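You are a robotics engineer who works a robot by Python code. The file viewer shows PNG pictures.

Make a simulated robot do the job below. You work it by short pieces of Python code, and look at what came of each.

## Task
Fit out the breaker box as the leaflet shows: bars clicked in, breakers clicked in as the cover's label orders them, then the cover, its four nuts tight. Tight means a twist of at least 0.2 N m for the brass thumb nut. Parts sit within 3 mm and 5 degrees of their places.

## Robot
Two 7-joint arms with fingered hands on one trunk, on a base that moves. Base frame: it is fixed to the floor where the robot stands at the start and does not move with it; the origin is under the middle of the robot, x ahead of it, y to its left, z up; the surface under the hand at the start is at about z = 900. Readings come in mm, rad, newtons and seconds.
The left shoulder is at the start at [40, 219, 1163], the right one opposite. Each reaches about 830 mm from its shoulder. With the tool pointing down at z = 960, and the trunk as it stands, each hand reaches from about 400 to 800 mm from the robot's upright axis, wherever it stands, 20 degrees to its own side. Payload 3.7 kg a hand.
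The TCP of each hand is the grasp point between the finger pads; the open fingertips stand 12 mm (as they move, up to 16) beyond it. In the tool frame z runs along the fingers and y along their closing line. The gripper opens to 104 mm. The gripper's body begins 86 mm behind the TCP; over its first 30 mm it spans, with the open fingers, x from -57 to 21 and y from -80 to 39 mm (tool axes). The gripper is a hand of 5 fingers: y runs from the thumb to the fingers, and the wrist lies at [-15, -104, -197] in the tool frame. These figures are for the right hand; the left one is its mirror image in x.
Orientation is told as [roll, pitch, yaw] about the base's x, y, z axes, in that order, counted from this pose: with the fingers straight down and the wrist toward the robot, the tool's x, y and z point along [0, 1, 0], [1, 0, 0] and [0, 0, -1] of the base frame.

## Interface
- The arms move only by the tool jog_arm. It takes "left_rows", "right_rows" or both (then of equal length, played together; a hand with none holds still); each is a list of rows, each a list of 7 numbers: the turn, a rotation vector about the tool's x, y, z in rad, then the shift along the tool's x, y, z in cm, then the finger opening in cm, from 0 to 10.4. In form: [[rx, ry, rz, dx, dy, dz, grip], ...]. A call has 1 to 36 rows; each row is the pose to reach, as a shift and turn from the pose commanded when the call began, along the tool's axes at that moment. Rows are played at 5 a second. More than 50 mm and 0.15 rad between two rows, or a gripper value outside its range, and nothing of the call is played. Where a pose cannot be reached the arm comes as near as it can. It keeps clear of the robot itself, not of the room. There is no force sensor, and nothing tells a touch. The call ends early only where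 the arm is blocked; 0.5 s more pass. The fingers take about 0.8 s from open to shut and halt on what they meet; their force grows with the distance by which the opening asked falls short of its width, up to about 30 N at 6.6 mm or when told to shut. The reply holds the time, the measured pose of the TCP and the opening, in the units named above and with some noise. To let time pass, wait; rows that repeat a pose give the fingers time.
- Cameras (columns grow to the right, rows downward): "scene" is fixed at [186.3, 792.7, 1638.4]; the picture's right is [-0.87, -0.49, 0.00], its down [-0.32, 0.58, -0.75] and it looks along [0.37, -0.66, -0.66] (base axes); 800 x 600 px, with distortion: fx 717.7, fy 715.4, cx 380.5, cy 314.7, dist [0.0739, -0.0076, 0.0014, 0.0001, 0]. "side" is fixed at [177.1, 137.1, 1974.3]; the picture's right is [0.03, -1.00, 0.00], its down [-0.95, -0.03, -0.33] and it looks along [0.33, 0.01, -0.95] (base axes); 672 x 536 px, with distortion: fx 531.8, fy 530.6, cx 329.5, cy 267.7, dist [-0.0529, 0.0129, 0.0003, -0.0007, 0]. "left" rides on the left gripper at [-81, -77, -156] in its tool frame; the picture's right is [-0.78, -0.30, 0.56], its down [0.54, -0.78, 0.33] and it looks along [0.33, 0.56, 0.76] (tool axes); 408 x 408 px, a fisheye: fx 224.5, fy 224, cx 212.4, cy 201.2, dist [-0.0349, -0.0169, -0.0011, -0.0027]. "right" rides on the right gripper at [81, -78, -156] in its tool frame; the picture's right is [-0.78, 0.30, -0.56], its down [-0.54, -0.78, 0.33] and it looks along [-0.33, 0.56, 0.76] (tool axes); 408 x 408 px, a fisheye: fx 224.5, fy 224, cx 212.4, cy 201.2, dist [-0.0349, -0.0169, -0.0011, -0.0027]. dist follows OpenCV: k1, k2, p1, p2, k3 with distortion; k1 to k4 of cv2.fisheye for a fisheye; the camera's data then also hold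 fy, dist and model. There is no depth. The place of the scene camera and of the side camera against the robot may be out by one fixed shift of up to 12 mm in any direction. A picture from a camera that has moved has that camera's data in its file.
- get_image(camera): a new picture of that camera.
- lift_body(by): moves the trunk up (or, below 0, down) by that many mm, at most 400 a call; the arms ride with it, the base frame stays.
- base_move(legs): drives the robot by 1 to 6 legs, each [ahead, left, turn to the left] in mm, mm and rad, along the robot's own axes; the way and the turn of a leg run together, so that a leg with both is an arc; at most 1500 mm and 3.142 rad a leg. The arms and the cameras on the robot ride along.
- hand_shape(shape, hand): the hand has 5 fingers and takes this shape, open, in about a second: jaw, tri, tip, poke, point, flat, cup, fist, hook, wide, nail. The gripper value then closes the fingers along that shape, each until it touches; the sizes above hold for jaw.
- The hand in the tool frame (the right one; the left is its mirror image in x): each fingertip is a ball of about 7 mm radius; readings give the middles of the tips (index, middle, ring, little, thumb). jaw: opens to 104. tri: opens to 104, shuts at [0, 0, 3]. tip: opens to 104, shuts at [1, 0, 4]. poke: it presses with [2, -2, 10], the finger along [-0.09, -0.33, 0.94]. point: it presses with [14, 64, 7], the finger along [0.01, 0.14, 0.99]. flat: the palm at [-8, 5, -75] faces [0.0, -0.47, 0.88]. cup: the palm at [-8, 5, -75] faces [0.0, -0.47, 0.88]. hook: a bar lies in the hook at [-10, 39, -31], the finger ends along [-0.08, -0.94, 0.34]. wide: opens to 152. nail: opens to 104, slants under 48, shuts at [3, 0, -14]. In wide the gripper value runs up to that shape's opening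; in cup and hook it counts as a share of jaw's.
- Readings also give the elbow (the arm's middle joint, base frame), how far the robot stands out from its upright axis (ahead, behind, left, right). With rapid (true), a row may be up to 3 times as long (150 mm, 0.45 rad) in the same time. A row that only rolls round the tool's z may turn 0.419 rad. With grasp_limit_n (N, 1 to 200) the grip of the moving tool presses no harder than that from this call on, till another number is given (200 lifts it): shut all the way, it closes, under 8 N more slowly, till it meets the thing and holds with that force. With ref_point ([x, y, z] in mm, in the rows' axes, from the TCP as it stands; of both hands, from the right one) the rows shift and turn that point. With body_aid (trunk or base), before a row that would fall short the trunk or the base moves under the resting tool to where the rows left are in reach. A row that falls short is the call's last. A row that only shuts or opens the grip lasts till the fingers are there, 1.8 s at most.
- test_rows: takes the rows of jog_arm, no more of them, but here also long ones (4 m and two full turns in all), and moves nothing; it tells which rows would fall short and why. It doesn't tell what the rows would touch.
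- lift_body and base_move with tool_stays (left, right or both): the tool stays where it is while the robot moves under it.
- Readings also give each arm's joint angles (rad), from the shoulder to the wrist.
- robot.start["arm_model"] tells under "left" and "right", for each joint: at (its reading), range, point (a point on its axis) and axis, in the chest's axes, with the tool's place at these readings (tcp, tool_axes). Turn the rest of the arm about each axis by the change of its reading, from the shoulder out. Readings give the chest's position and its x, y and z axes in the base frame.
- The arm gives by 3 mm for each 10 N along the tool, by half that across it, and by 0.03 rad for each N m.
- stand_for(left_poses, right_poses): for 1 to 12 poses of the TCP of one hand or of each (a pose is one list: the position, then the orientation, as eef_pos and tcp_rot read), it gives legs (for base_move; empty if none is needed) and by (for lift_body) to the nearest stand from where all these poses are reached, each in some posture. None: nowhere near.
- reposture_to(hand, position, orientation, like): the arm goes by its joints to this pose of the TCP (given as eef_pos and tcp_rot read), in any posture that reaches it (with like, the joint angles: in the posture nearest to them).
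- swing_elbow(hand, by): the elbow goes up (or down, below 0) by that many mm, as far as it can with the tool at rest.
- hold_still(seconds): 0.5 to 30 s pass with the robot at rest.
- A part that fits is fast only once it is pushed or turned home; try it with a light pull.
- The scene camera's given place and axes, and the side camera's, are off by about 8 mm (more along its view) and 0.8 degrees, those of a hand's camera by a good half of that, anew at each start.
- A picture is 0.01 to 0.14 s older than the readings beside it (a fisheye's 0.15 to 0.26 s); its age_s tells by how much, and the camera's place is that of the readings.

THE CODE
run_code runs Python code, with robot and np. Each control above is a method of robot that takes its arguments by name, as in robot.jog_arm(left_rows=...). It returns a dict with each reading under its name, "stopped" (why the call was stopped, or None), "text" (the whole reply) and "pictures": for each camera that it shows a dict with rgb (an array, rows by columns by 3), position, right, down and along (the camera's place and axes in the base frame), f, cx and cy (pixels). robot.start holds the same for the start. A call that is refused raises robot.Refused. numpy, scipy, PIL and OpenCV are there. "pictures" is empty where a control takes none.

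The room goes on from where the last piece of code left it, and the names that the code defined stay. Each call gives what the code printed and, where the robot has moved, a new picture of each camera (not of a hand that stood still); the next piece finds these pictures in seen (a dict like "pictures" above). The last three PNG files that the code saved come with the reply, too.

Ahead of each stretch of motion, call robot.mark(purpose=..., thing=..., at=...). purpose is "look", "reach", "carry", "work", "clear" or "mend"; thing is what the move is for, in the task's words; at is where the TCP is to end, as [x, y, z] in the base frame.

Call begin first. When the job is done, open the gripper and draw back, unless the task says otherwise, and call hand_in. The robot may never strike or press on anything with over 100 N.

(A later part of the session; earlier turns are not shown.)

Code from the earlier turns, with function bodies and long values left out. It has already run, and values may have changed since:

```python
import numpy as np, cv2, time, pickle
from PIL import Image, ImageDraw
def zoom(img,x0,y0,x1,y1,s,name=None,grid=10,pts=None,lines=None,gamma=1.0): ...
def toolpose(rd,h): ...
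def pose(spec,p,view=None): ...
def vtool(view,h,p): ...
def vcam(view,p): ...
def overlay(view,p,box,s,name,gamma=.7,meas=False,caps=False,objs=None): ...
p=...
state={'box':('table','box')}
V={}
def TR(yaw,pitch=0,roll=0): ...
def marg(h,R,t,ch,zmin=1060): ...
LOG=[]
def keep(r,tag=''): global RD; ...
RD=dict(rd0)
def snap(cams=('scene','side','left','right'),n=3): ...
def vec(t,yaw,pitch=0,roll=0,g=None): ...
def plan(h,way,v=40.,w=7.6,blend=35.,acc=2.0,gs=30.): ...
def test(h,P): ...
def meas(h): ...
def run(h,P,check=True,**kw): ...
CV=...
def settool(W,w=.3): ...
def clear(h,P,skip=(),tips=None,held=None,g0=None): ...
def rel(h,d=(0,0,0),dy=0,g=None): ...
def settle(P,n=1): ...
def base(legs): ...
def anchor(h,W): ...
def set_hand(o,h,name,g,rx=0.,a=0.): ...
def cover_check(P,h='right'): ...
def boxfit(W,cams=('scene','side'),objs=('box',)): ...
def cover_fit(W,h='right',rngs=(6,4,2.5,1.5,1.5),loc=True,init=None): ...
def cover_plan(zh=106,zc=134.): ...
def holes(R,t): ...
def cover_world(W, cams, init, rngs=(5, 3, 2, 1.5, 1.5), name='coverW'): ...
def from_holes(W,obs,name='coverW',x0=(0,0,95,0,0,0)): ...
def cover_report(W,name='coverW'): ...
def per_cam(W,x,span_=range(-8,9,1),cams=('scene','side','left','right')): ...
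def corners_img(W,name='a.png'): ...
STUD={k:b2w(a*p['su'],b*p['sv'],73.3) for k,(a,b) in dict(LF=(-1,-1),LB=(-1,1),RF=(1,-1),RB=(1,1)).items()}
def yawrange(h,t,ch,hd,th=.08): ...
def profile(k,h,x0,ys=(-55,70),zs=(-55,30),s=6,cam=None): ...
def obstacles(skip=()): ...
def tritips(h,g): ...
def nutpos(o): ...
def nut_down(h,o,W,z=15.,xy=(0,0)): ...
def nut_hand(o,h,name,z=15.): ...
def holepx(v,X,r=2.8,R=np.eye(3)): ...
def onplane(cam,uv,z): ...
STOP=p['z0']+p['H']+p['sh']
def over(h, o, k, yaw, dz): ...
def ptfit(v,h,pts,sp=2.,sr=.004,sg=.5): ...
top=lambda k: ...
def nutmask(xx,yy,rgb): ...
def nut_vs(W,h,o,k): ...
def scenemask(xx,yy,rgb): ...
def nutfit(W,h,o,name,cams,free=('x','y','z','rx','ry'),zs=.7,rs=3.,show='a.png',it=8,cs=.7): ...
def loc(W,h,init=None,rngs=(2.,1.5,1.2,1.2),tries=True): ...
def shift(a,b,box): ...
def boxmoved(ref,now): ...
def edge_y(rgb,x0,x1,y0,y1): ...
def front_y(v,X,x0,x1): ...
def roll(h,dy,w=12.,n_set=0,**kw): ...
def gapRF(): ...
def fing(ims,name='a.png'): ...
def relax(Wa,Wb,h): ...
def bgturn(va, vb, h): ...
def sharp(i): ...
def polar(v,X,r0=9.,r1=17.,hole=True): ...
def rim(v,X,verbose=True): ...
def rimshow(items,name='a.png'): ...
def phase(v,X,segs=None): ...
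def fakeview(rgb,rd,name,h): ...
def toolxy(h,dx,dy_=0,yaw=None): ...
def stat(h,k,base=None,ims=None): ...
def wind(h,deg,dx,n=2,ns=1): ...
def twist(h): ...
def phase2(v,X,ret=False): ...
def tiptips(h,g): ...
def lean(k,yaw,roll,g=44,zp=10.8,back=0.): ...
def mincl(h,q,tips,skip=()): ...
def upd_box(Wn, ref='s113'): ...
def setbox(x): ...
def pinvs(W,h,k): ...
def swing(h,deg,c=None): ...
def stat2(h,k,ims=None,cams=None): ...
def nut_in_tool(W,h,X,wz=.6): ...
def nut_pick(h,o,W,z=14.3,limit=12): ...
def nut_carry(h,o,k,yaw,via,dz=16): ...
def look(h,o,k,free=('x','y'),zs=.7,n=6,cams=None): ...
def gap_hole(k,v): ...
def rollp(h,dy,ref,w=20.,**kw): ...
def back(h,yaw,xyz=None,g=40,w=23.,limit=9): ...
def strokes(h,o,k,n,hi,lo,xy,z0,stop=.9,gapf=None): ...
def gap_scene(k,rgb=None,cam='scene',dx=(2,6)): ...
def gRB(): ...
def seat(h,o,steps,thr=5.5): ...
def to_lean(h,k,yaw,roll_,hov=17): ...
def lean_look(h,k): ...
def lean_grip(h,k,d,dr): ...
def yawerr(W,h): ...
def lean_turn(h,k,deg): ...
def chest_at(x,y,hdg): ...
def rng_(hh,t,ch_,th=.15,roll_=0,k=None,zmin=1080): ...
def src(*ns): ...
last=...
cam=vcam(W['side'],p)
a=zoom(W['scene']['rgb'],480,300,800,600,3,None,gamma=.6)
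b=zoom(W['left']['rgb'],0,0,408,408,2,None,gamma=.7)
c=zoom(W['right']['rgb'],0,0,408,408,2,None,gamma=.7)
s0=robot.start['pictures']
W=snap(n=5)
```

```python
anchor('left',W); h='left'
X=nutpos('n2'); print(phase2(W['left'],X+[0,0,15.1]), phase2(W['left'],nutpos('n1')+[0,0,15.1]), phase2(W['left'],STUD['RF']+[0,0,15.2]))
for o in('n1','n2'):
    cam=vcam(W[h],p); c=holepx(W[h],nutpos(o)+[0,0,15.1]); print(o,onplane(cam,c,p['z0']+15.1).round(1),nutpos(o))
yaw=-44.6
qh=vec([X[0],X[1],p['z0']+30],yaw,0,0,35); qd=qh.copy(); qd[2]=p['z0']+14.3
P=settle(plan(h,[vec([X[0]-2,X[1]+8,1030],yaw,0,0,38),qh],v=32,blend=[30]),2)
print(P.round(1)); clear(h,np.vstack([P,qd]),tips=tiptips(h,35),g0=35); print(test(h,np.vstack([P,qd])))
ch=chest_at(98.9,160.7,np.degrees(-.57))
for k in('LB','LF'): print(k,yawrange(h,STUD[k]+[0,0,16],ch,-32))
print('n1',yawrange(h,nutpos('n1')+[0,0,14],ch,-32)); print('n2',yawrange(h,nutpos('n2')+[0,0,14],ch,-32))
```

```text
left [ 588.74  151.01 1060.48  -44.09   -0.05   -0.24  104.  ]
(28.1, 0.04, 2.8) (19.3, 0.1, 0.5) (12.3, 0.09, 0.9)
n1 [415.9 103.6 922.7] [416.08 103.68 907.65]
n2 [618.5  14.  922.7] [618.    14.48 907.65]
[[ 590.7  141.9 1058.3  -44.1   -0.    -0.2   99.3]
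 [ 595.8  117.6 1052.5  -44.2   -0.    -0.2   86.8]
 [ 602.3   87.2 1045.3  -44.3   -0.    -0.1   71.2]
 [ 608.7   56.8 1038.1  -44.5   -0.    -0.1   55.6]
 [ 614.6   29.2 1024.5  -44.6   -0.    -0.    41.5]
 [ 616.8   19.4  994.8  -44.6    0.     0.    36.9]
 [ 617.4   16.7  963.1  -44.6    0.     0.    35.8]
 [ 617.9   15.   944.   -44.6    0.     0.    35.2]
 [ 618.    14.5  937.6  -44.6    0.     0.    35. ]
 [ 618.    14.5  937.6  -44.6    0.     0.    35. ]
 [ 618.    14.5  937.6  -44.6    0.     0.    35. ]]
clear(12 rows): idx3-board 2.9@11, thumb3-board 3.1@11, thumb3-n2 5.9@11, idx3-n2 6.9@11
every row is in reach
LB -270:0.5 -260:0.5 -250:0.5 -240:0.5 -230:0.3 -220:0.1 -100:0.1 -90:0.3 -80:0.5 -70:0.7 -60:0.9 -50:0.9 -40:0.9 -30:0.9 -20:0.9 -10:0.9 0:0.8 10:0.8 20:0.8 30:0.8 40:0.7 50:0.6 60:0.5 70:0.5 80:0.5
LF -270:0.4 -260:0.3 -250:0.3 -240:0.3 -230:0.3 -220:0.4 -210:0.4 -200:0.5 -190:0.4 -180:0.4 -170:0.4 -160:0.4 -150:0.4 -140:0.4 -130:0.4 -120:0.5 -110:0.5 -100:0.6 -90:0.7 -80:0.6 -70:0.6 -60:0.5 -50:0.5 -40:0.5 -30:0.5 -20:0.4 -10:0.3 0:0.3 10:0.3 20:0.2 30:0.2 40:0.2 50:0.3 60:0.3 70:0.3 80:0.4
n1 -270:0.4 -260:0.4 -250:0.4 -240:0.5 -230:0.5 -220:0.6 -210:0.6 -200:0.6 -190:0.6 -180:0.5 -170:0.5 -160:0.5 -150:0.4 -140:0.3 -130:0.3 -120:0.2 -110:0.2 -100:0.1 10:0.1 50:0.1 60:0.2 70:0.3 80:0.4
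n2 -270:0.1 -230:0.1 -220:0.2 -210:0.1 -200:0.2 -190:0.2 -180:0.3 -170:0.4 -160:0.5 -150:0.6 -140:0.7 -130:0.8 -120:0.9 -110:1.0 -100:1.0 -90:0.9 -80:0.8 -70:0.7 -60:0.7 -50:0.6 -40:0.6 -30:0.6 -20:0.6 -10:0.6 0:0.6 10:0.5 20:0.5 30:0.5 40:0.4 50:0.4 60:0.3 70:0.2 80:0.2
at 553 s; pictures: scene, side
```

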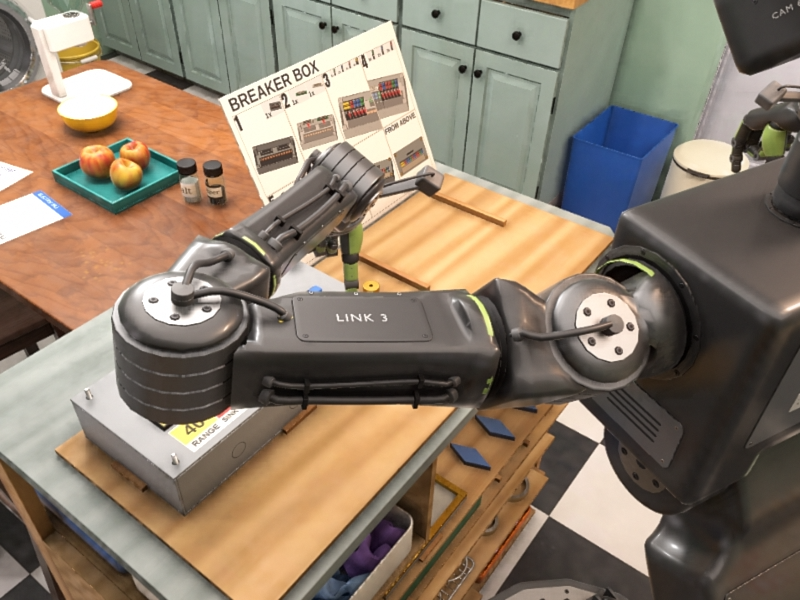

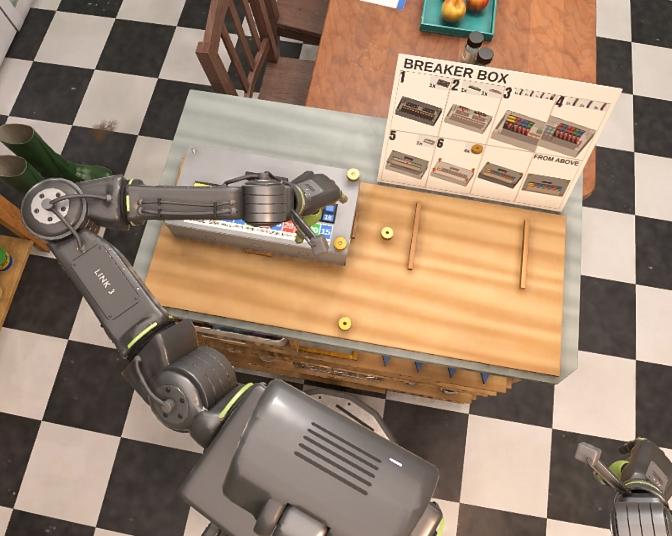

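```python
m=mincl(h,qd,tiptips(h,35),skip=('n2','board')); print(m); assert m[0]>10
run(h,P)
W=snap(('scene',h,'side'),n=6); settool(W); E=loc(W,h); x,Rt=nut_in_tool(W,h,nutpos('n2')); print(phase2(W[h],nutpos('n2')+[0,0,15.1]),RD['left_fingertips'])
Image.fromarray(overlay(W[h],p,(150,170,290,310),8,None)).save('a.png')
```

```text
(np.float64(16.087337561113713), 'idx3-board')
t 557.2 left 11 rows; cmd [618.   14.5 937.6 -44.6   0.    0.   35. ] err [ 1.   -2.08 -0.75 -0.09 -0.11  0.34] grip 33.9 trunk 1229.4
["left joints allow a turn about the tool's z of: [0.349, -2.269]"]
s171
loc score 109 N 135 e 0.42 actual-cmd [ 1.98  0.22 -0.25 -0.03 -0.2   0.11] -read [ 0.98  2.29  0.5   0.06 -0.08 -0.23] sd [0.21 0.16 0.22]
nut in tool [-1.9  -1.55 29.74] model [-1.6  -1.36 29.74]
(1.3, 0.13, 1.1) [[0.5, 24.9, 3.8], [9.6, -4.1, -47.1], [25.6, -7.6, -54.7], [35.7, -7.9, -62.0], [-0.4, -26.6, 2.4]]
at 557 s; pictures: scene, left, side, a.png
```

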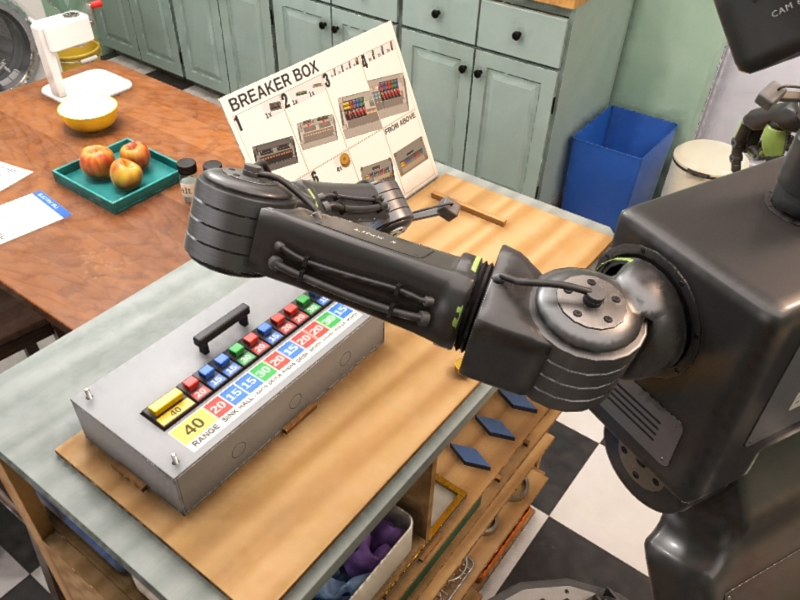

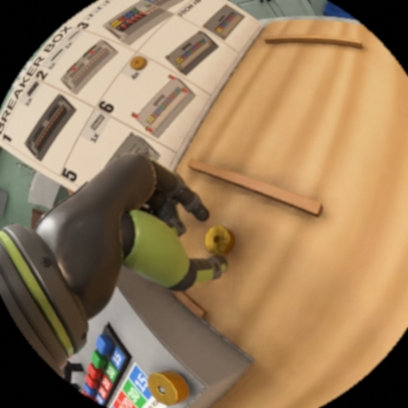

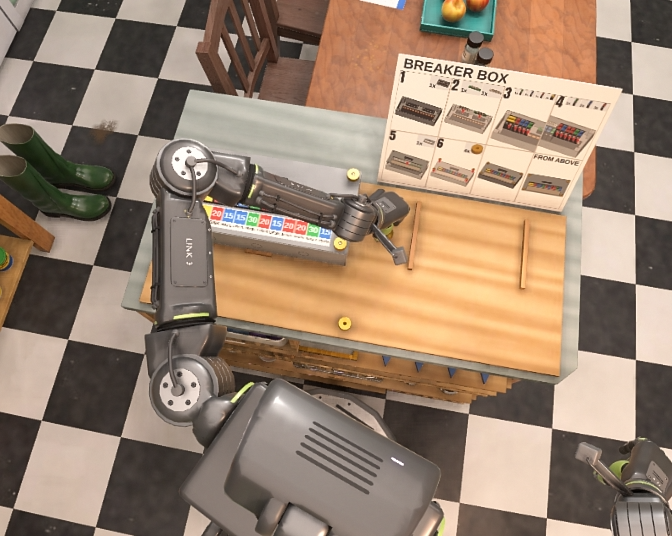

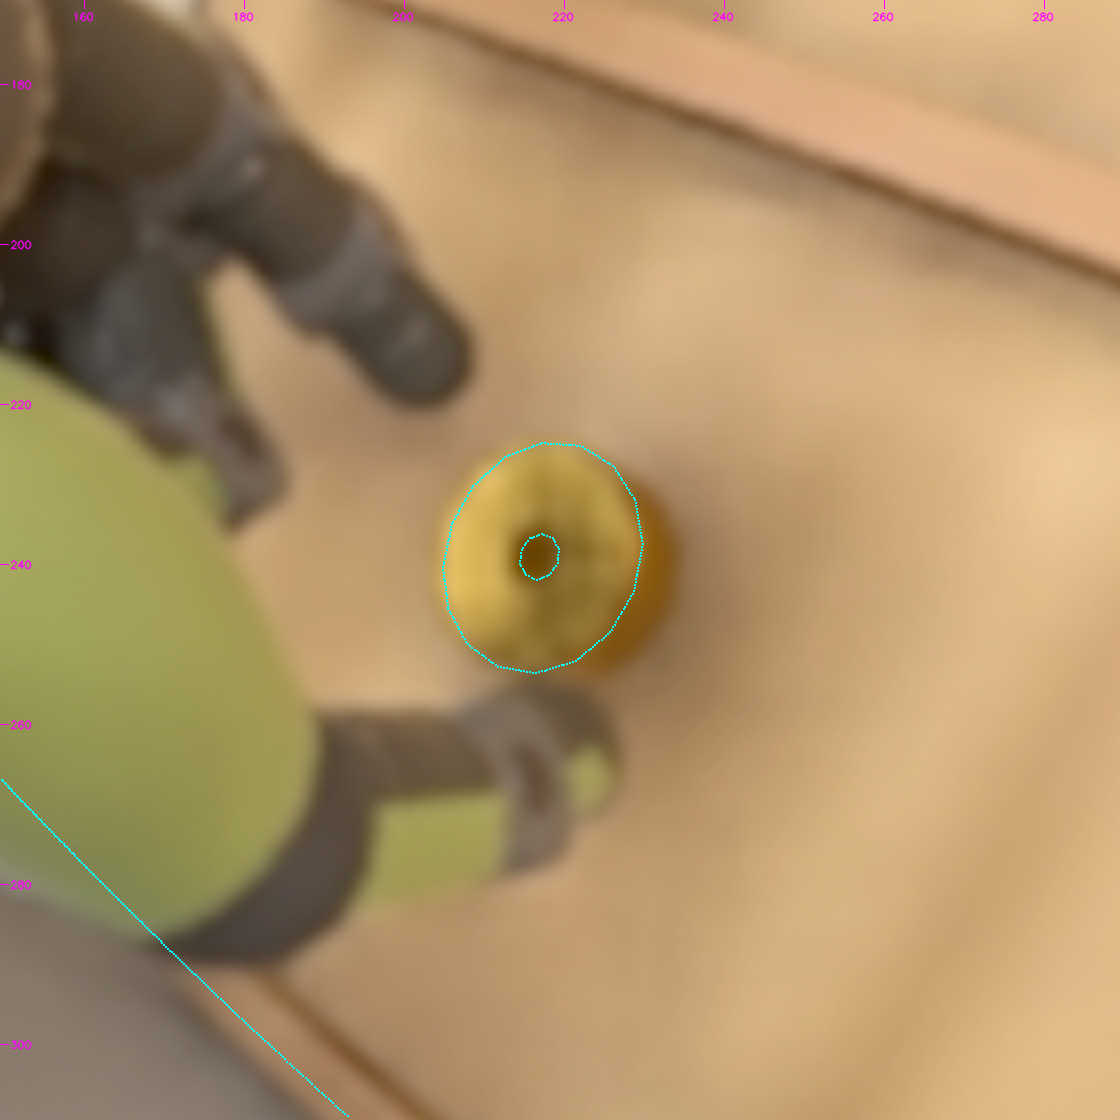

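```python
W=nut_pick(h,'n2',W); print(meas(h),p['z0'],meas(h)[2]-p['z0'],state['n2'],[p['n2H0.'+k] for k in 'xyz'])
```

```text
nut in tool [-1.9  -1.55 29.74] model [-1.6  -1.36 29.74]
t 559.7 left 7 rows; cmd [616.   13.9 922.2 -44.6   0.    0.    0. ] err [-0.17  0.15 -1.   -0.09 -0.11  0.23] grip 19.2 trunk 1229.4
["left joints allow a turn about the tool's z of: [0.524, -2.269]"]
[[-1.1, 16.8, 3.8], [7.6, -3.2, -54.3], [24.6, -6.8, -61.1], [35.6, -8.3, -66.9], [0.8, -17.1, 3.2]] (-3.2, 34.0)
s172
loc score 89 N 108 e 0.39 actual-cmd [ 1.2   0.3   0.21  0.04 -0.33  0.07] -read [ 1.37  0.15  1.2   0.13 -0.22 -0.16] sd [0.36 0.32 0.37]
nut in tool [ 1.31 -0.28 14.48] model [ 0.8   0.27 14.76]
[615.8   14.   921.2  -44.69  -0.11   0.23  19.2 ] 907.645496006929 13.55450399307108 ('hand', 'n2H0', 'left') [np.float64(-1.3143176930301517), np.float64(-0.2775017992370789), np.float64(-14.477503217715187)]
at 560 s; pictures: scene, left, side, a.png
```

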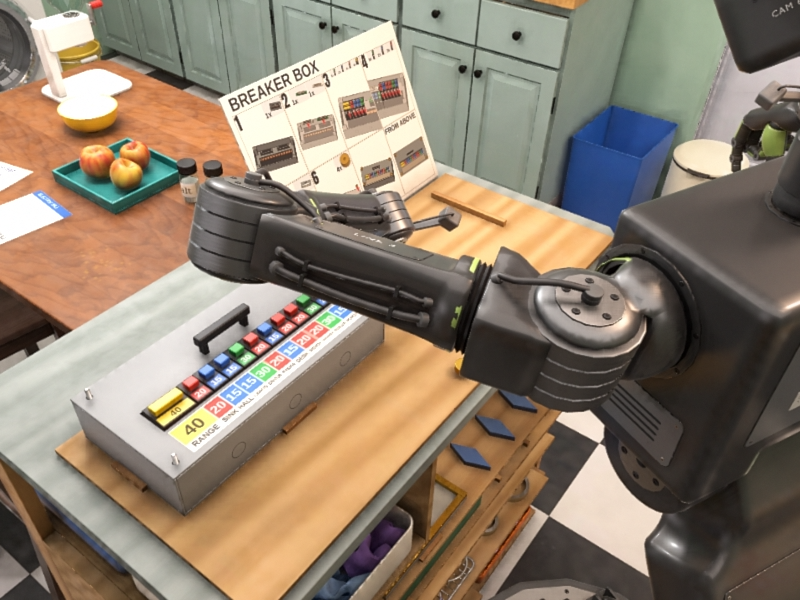

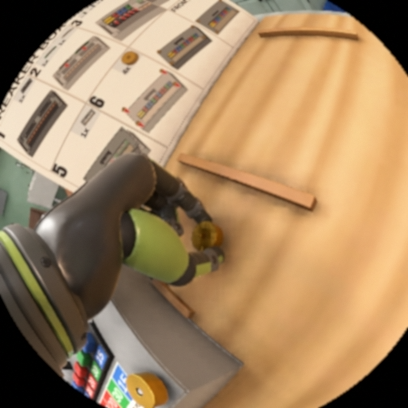

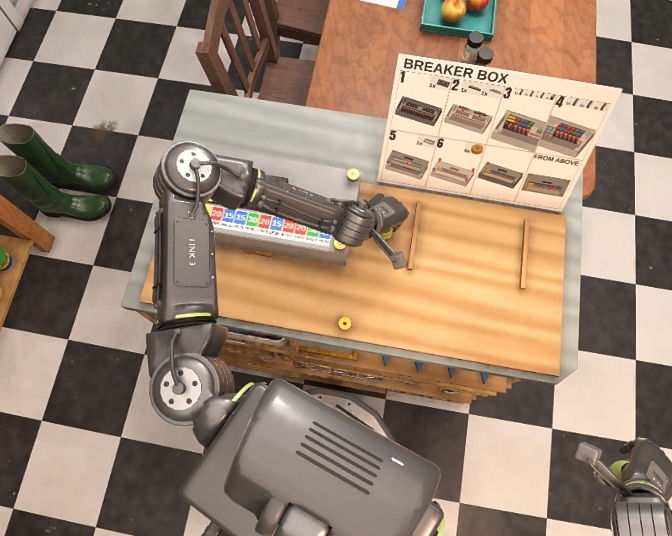

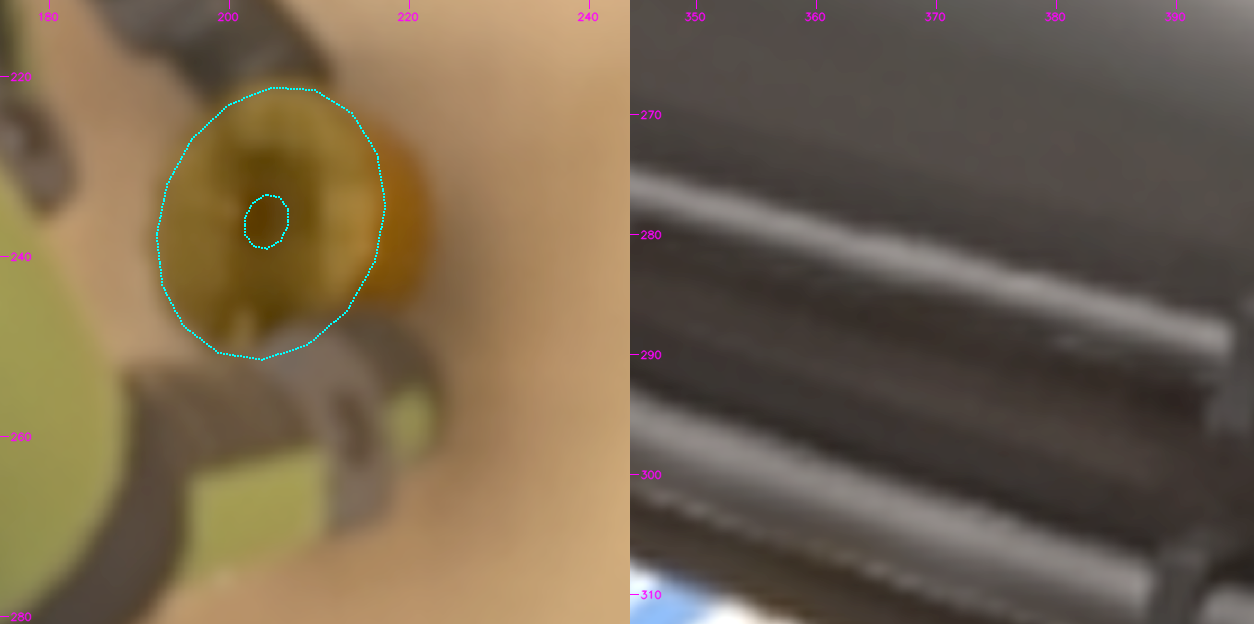

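```python
k='LB'; o='n2'
c=CV[h].copy(); S=STUD[k]
def tryr(hi,lo):
    P=[rel(h,(0,0,120)),vec([690,220,1055],(c[3]+hi)/2),vec([S[0],S[1],1040],hi),vec([S[0],S[1],997],hi)]+[vec([S[0],S[1],997],y) for y in np.linspace(hi,lo,6)[1:]]+[vec([S[0],S[1],997],y) for y in np.linspace(lo,hi,6)[1:]]
    return test(h,np.array(P))
for hi,lo in[(110,-80),(125,-90),(140,-100),(160,-100),(180,-90)]: print(hi,lo,tryr(hi,lo))
print([ (y,round(float(marg(h,TR(y),S+[0,0,16],ch)[0]),2)) for y in range(80,200,10)])
```

```text
Traceback (most recent call last):
  File "code271", line 6, in <module>
    for hi,lo in[(110,-80),(125,-90),(140,-100),(160,-100),(180,-90)]: print(hi,lo,tryr(hi,lo))
                                                                                   ~~~~^^^^^^^
  File "code271", line 5, in tryr
    return test(h,np.array(P))
Refused: NaN is not a number from 0 to 10.4
at 560 s; pictures: none, as the robot has not moved
```

```python
def tryr(hi,lo):
    P=[rel(h,(0,0,120)),vec([690,220,1055],(c[3]+hi)/2,g=0),vec([S[0],S[1],1040],hi,g=0),vec([S[0],S[1],997],hi,g=0)]+[vec([S[0],S[1],997],y,g=0) for y in np.linspace(hi,lo,6)[1:]]+[vec([S[0],S[1],997],y,g=0) for y in np.linspace(lo,hi,6)[1:]]
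    return test(h,np.array(P))
for hi,lo in[(110,-80),(125,-90),(140,-100),(160,-100),(180,-90)]: print(hi,lo,tryr(hi,lo))
print([ (y,round(float(marg(h,TR(y),S+[0,0,16],ch)[0]),2)) for y in range(80,200,10)])
```

```text
110 -80 every row is in reach
125 -90 every row is in reach
140 -100 every row is in reach
160 -100 left hand would fall short: row 3, 4, 5, 14 (row 3: joint 3, 6 at its end (1 is at the shoulder); short by 16.0 mm and 0.122 rad; no clear posture reaches the last pose from here; it does with the base 100.0 mm ahead and 0.0 to the left; it does with the tool turned by [-0.175, -0.489, 0.0] rad about the base axes; with body_aid the robot looks for a place from which the rows are in reach)
180 -90 left hand would fall short: row 3, 4, 5, 14 (row 3: joint 3, 6 at its end (1 is at the shoulder); short by 45.0 mm and 0.367 rad; no clear posture reaches the last pose from here; it does with the base 100.0 mm ahead and 0.0 to the left; it does with the tool turned by [0.0, -0.524, 0.0] rad about the base axes; with body_aid the robot looks for a place from which the rows are in reach)
[(80, 0.46), (90, 0.46), (100, 0.47), (110, 0.49), (120, 0.52), (130, 0.31), (140, 0.12), (150, -0.05), (160, -1.0), (170, -1.0), (180, -1.0), (190, -1.0)]
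at 560 s; pictures: scene, side
```

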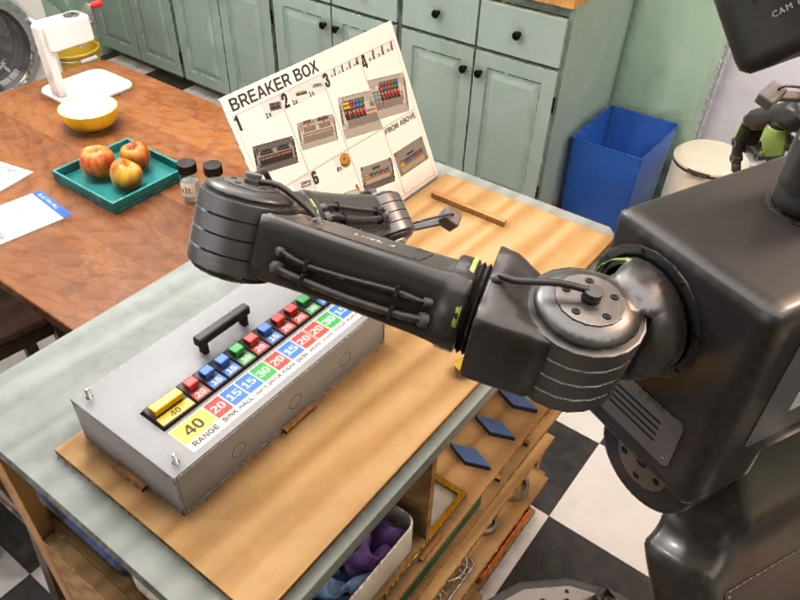

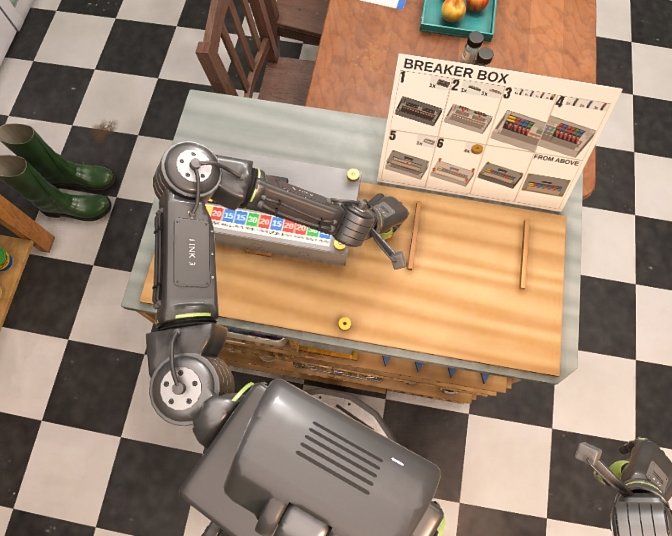

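```python
hi,lo=124.,-86.
P=nut_carry(h,o,k,hi,[vec([622,22,1046],-25),vec([700,230,1058],50)])
print(len(P)); print(P.round(1))
assert twist(h)[1]>32 and abs(twist(h)[0])<6
```

```text
clear(30 rows): HELD-board 0.1@0, thumb3-board 3.1@0, idx3-board 3.5@0
every row is in reach
t 561.1 left 4 rows; cmd [616.   13.9 942.2 -44.6   0.    0.    0. ] err [ 0.53 -0.45 -0.8  -0.09 -0.11  0.23] grip 19.3 trunk 1229.4
["left joints allow a turn about the tool's z of: [0.349, -2.269]"]
(-3.2, 34.0) [[-1.1, 16.8, 3.8], [7.8, -2.1, -58.2], [25.0, -4.8, -65.5], [37.8, -5.2, -71.3], [0.8, -17.1, 3.2]]
26
[[ 616.5   14.5  951.1  -42.9    0.     0.     0. ]
 [ 617.9   16.4  974.9  -38.4    0.     0.     0. ]
 [ 619.6   18.7 1004.5  -32.8    0.     0.     0. ]
 [ 621.7   22.  1034.   -26.9    0.     0.     0. ]
 [ 628.5   39.3 1046.9  -18.8    0.     0.     0. ]
 [ 637.    61.9 1048.3  -10.6    0.     0.     0. ]
 [ 645.4   84.5 1049.6   -2.5    0.     0.     0. ]
 [ 653.9  107.1 1050.9    5.7    0.     0.     0. ]
 [ 662.4  129.8 1052.2   13.9    0.     0.     0. ]
 [ 670.9  152.4 1053.5   22.     0.     0.     0. ]
 [ 679.4  175.  1054.8   30.2    0.     0.     0. ]
 [ 687.8  197.6 1056.1   38.3    0.     0.     0. ]
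 [ 696.3  220.2 1057.3   46.5    0.     0.     0. ]
 [ 704.7  242.8 1056.7   54.6    0.     0.     0. ]
 [ 713.1  265.4 1054.5   62.8    0.     0.     0. ]
 [ 721.5  288.  1052.3   70.9    0.     0.     0. ]
 [ 729.9  310.6 1050.1   79.1    0.     0.     0. ]
 [ 738.2  333.2 1047.9   87.2    0.     0.     0. ]
 [ 746.6  355.8 1045.7   95.4    0.     0.     0. ]
 [ 755.   378.5 1043.5  103.5    0.     0.     0. ]
 [ 763.4  401.1 1041.3  111.7    0.     0.     0. ]
 [ 771.8  423.7 1039.1  119.9    0.     0.     0. ]
 [ 776.   435.2 1032.1  124.     0.     0.     0. ]
 [ 776.   435.2 1026.1  124.     0.     0.     0. ]
 [ 776.   435.2 1026.1  124.     0.     0.     0. ]
 [ 776.   435.2 1026.1  124.     0.     0.     0. ]]
at 561 s; pictures: scene, left, side
```

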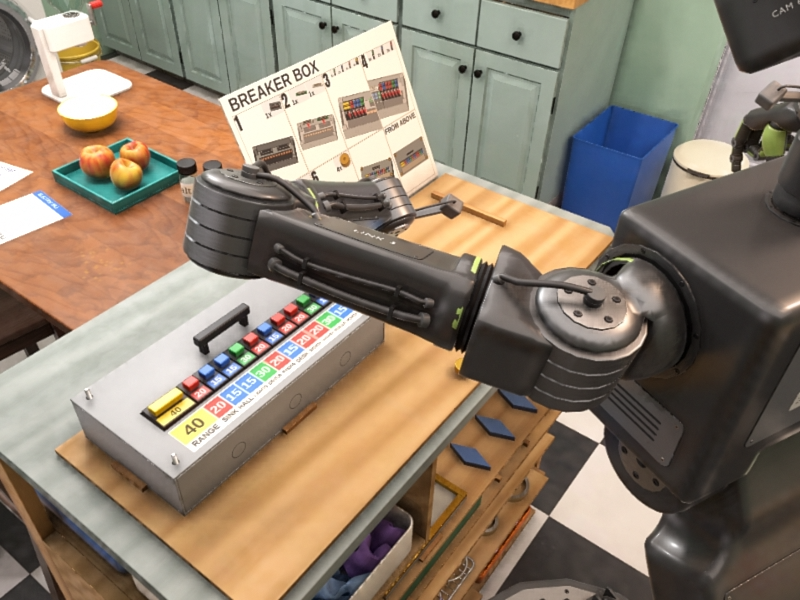

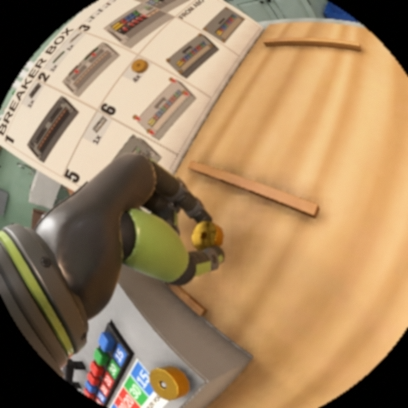

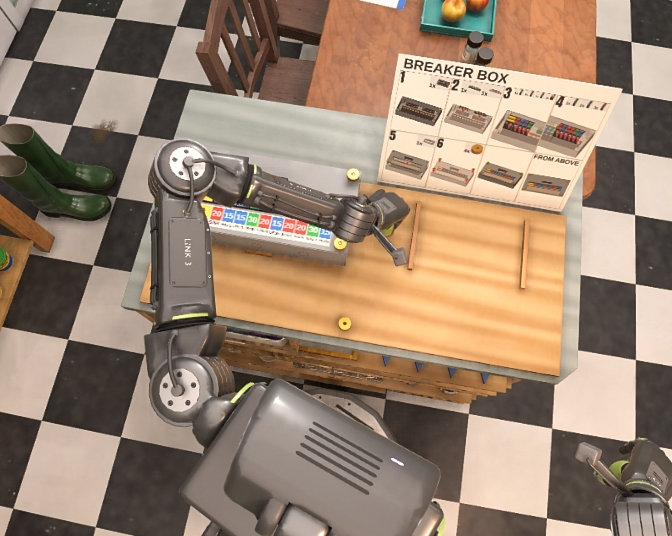

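```python
run(h,P); print(twist(h),RD['left_fingertips'],RD['left_joint angles'])
W,E,d=look(h,o,k)
```

```text
t 567.1 left 26 rows; cmd [ 776.   435.2 1026.1  124.     0.     0.     0. ] err [ 1.49  0.33 -1.02 -0.18 -0.29 -0.17] grip 18.8 trunk 1227.3
["left joints allow a turn about the tool's z of: [4.014, -0.349]"]
(0.2, 33.4) [[-1.1, 16.8, 3.8], [7.8, -2.1, -58.2], [25.0, -4.5, -66.6], [37.8, -5.2, -71.3], [-1.2, -16.6, 3.3]] [1.85, 0.965, -2.19, 0.859, 1.576, -1.923, 2.515]
s173
loc score 152 N 209 e 0.55 actual-cmd [ 1.96  0.5   1.44 -0.15 -0.48 -0.21] -read [ 0.47  0.17  2.47  0.03 -0.2  -0.04] sd [0.38 0.29 0.41]
pfit it 4 last 0.02 [('left', 748, 7.2)] x=-1.28(0.14) y=0.50(0.16)
n2 base - stud top [ 1.54  1.29 17.44] tilt [ 0.1 -0.5]
at 567 s; pictures: scene, left, side, b.png, a.png
```

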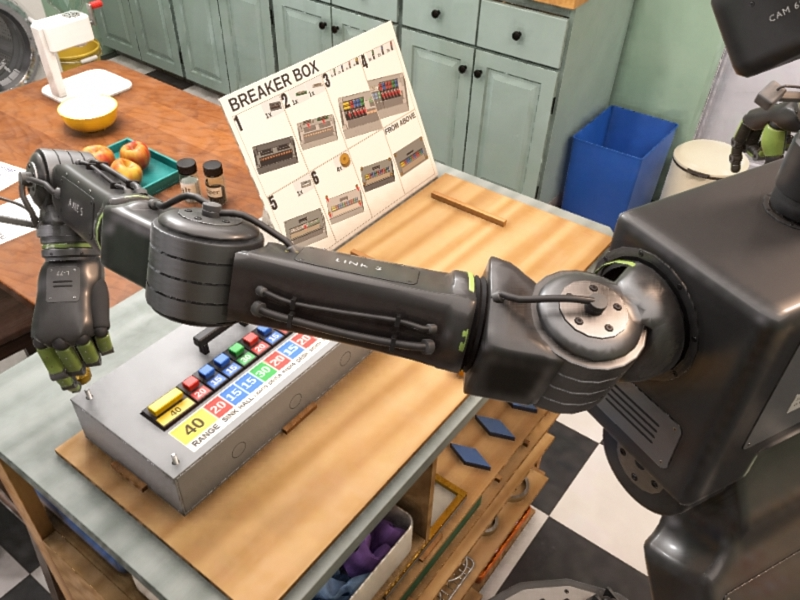

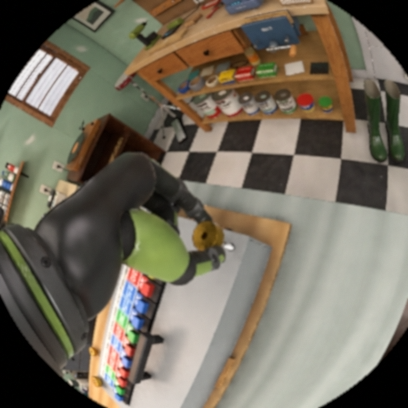

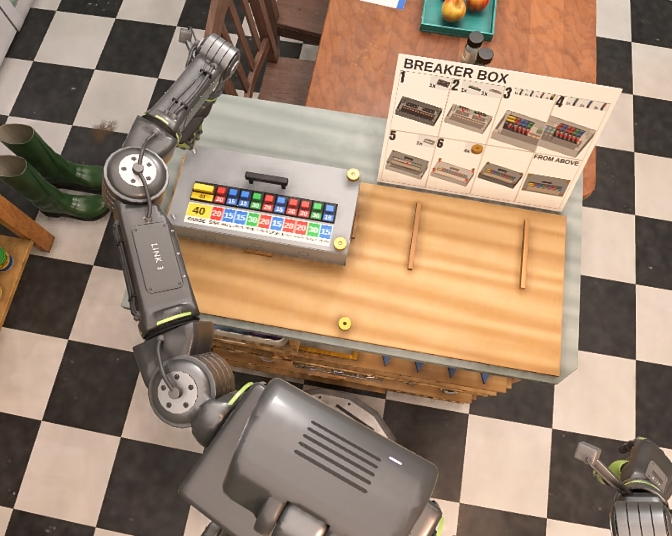

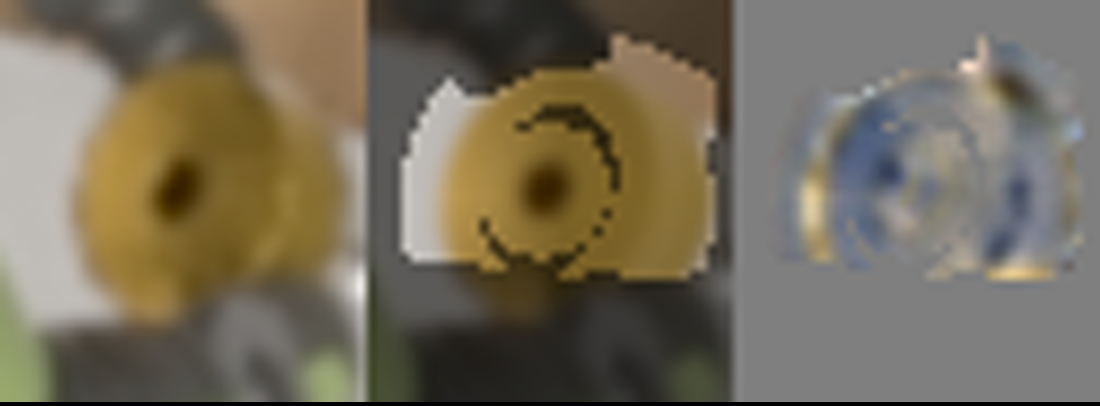

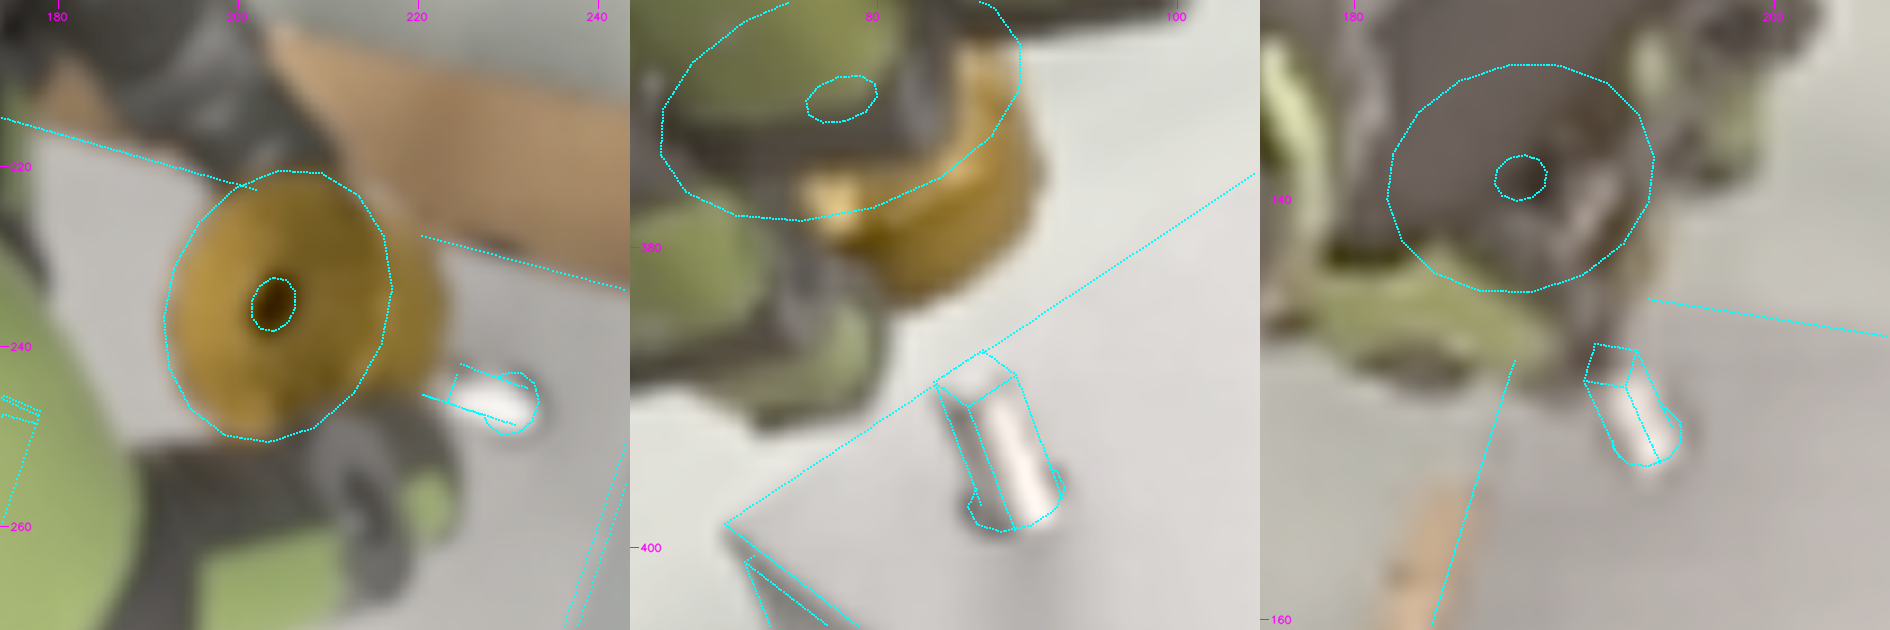

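```python
Ph=nutfit(W,h,o,'n2H2',(h,'scene'),free=('x','y','z','rx','ry'),zs=1.,rs=3.,show='a.png',cs=.8); d,R=nut_vs(W,h,o,k)
Rr,tr=toolpose(RD,h); print('tips by reading',(tr+np.array(RD['left_fingertips'])[[0,4]]@Rr.T-top(k)).round(2))
Rt,tt=vtool(W[h],h,p); print('tips by cam',(tt+np.array(RD['left_fingertips'])[[0,4]]@Rt.T-top(k)).round(2))
Image.fromarray(overlay(W[h],p,(60,150,320,408),5,None)).save('b.png')
```

```text
pfit it 7 last 0.43 [('left', 711, 7.4), ('scene', 257, 16.5)] x=-0.39(0.19) y=1.13(0.21) z=-14.58(0.14) rx=0.58(0.77) ry=-2.85(0.92)
n2 base - stud top [ 1.92  2.32 17.35] tilt [-1.9 -2.6]
tips by reading [[ -6.01  15.89  25.74]
 [ 12.66 -11.81  26.07]]
tips by cam [[ -5.55  16.06  28.26]
 [ 13.13 -11.63  28.48]]
at 567 s; pictures: a.png, b.png
```

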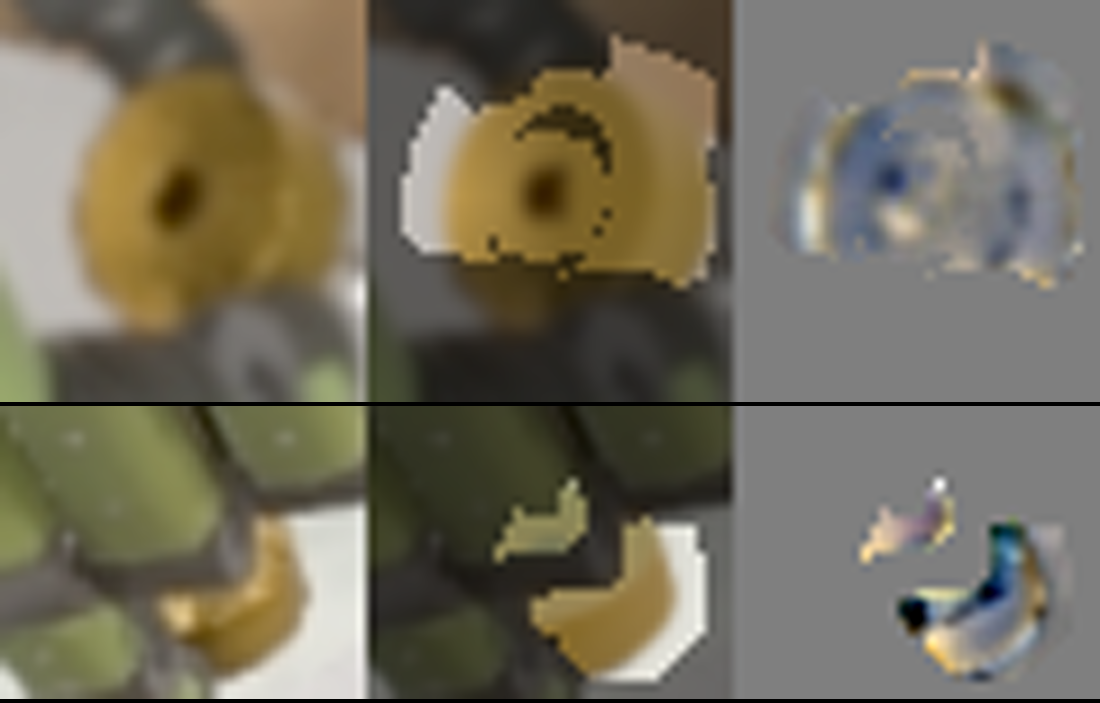

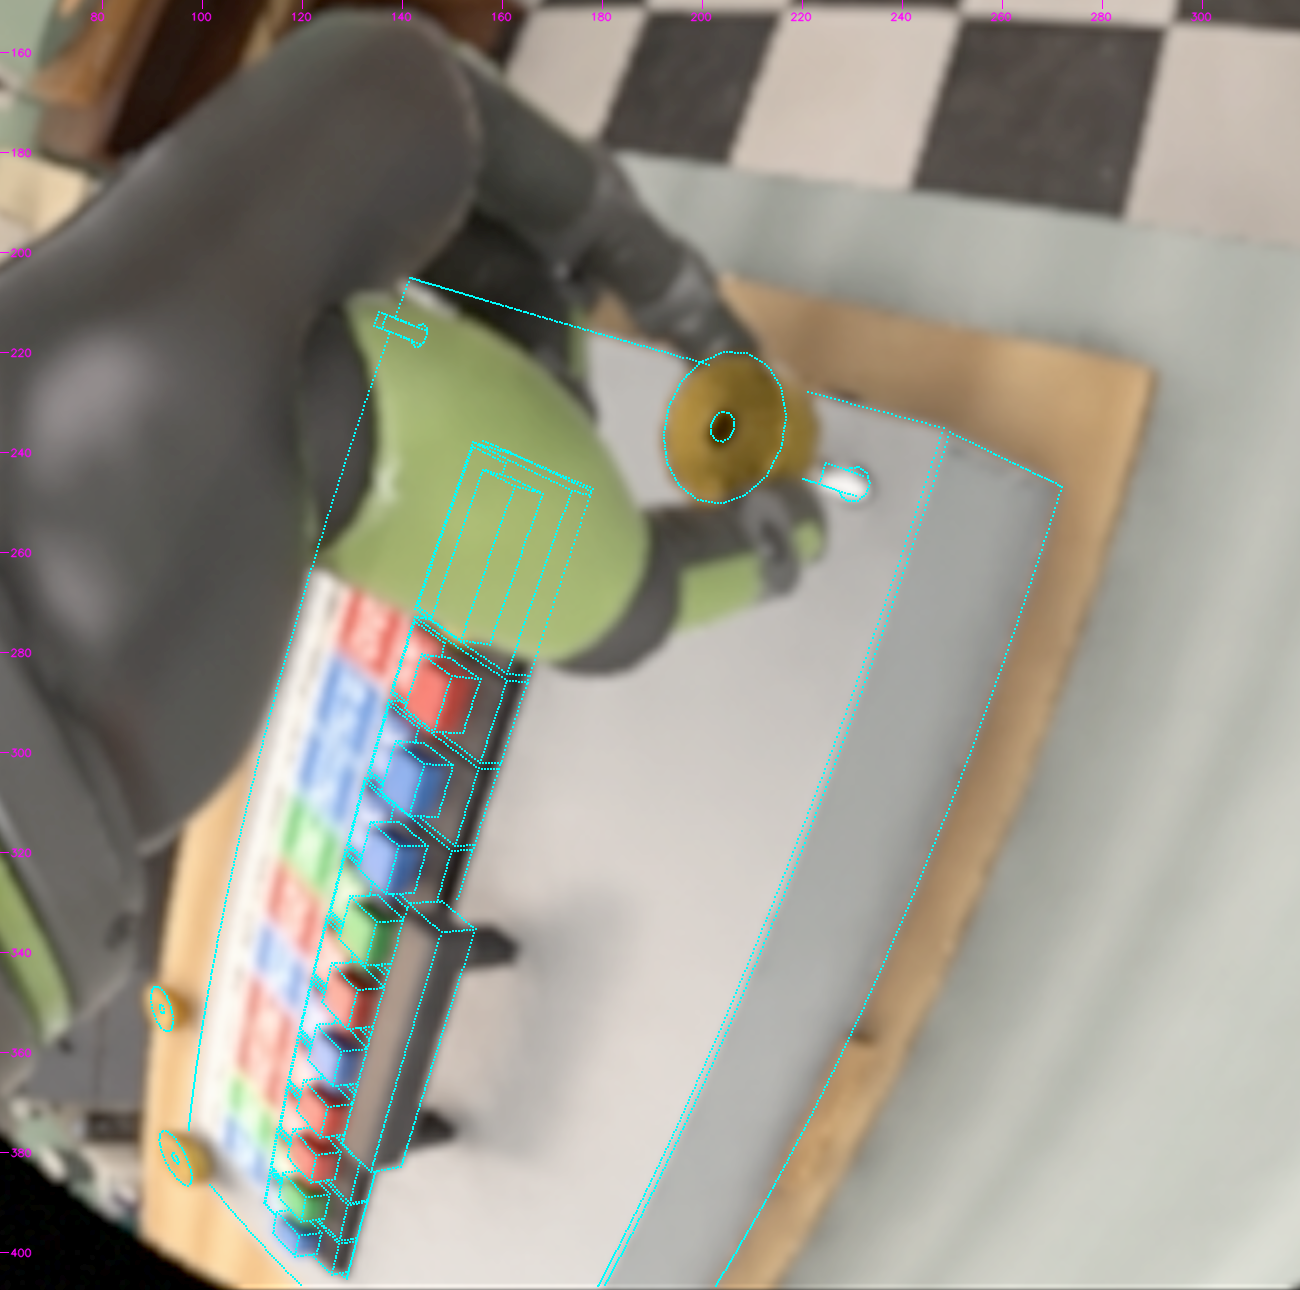

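```python
for kk,a in zip(('x','y','z','rx','ry'),(-1.0,0.6,-14.48,0,0)): p['n2H2.'+kk]=a
d,R=nut_vs(W,h,o,k)
q=rel(h,[-d[0],-d[1],-(d[2]-.7)+2.5]); q1=rel(h,[-d[0],-d[1],-5.])
run(h,settle(plan(h,[q1,q],v=7,blend=2),2)); print(twist(h),RD['left_fingertips'])
W,E,d=look(h,o,k)
def rings(W,h,o,k,cams=('scene',),extra=None):
    R,t=pose(state[o],p,W[h]); an=np.linspace(0,2*np.pi,49); ims=[]
    if extra is not None: t=t+extra
    for cn in cams:
        cam=vcam(W[cn],p); L=[]
        for z,r_ in((0,13.),(15.1,13.),(0,2.6)):
            L.append((cam.proj(t+np.stack([r_*np.cos(an),r_*np.sin(an),np.full(49,z)],1)@R.T),(0,255,255)))
        for z in(0,STOP-STUD[k][2]): L.append((cam.proj(STUD[k]+np.stack([2.5*np.cos(an),2.5*np.sin(an),np.full(49,z)],1)),(255,0,0)))
        x,y=np.round(cam.proj(STUD[k]+[0,0,18])).astype(int); w=21 if cn=='scene' else (15 if cn=='side' else 30); s_=630//(2*w)
        ims.append(zoom(W[cn]['rgb'],x-w,y-w,x+w,y+w,s_,None,gamma=.8,lines=L)[:600])
    return np.hstack(ims)
Image.fromarray(rings(W,h,o,k,('scene',h,'side'))).save('b.png')
```

```text
n2 base - stud top [ 1.71  1.53 17.44] tilt [ 0.1 -0.5]
t 568.6 left 7 rows; cmd [ 774.3  433.6 1011.9  124.     0.     0.     0. ] err [ 0.3  -1.04 -0.78 -0.18 -0.29 -0.17] grip 18.8 trunk 1227.3
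["left joints allow a turn about the tool's z of: [4.014, -0.349]"]
(0.2, 33.4) [[-1.1, 16.8, 3.8], [7.8, -2.1, -58.2], [25.0, -4.5, -66.6], [37.8, -5.2, -71.3], [-1.2, -16.6, 3.3]]
s174
loc score 122 N 175 e 0.59 actual-cmd [ 0.87 -0.04  0.8  -0.03 -0.29 -0.2 ] -read [ 0.58  1.    1.58  0.16 -0.01 -0.03] sd [0.38 0.25 0.42]
pfit it 2 last 0.03 [('left', 714, 8.0)] x=-1.03(0.15) y=0.77(0.17)
n2 base - stud top [-1.18 -0.46  2.56] tilt [-0.  -0.4]
at 569 s; pictures: scene, left, side, a.png, b.png
```

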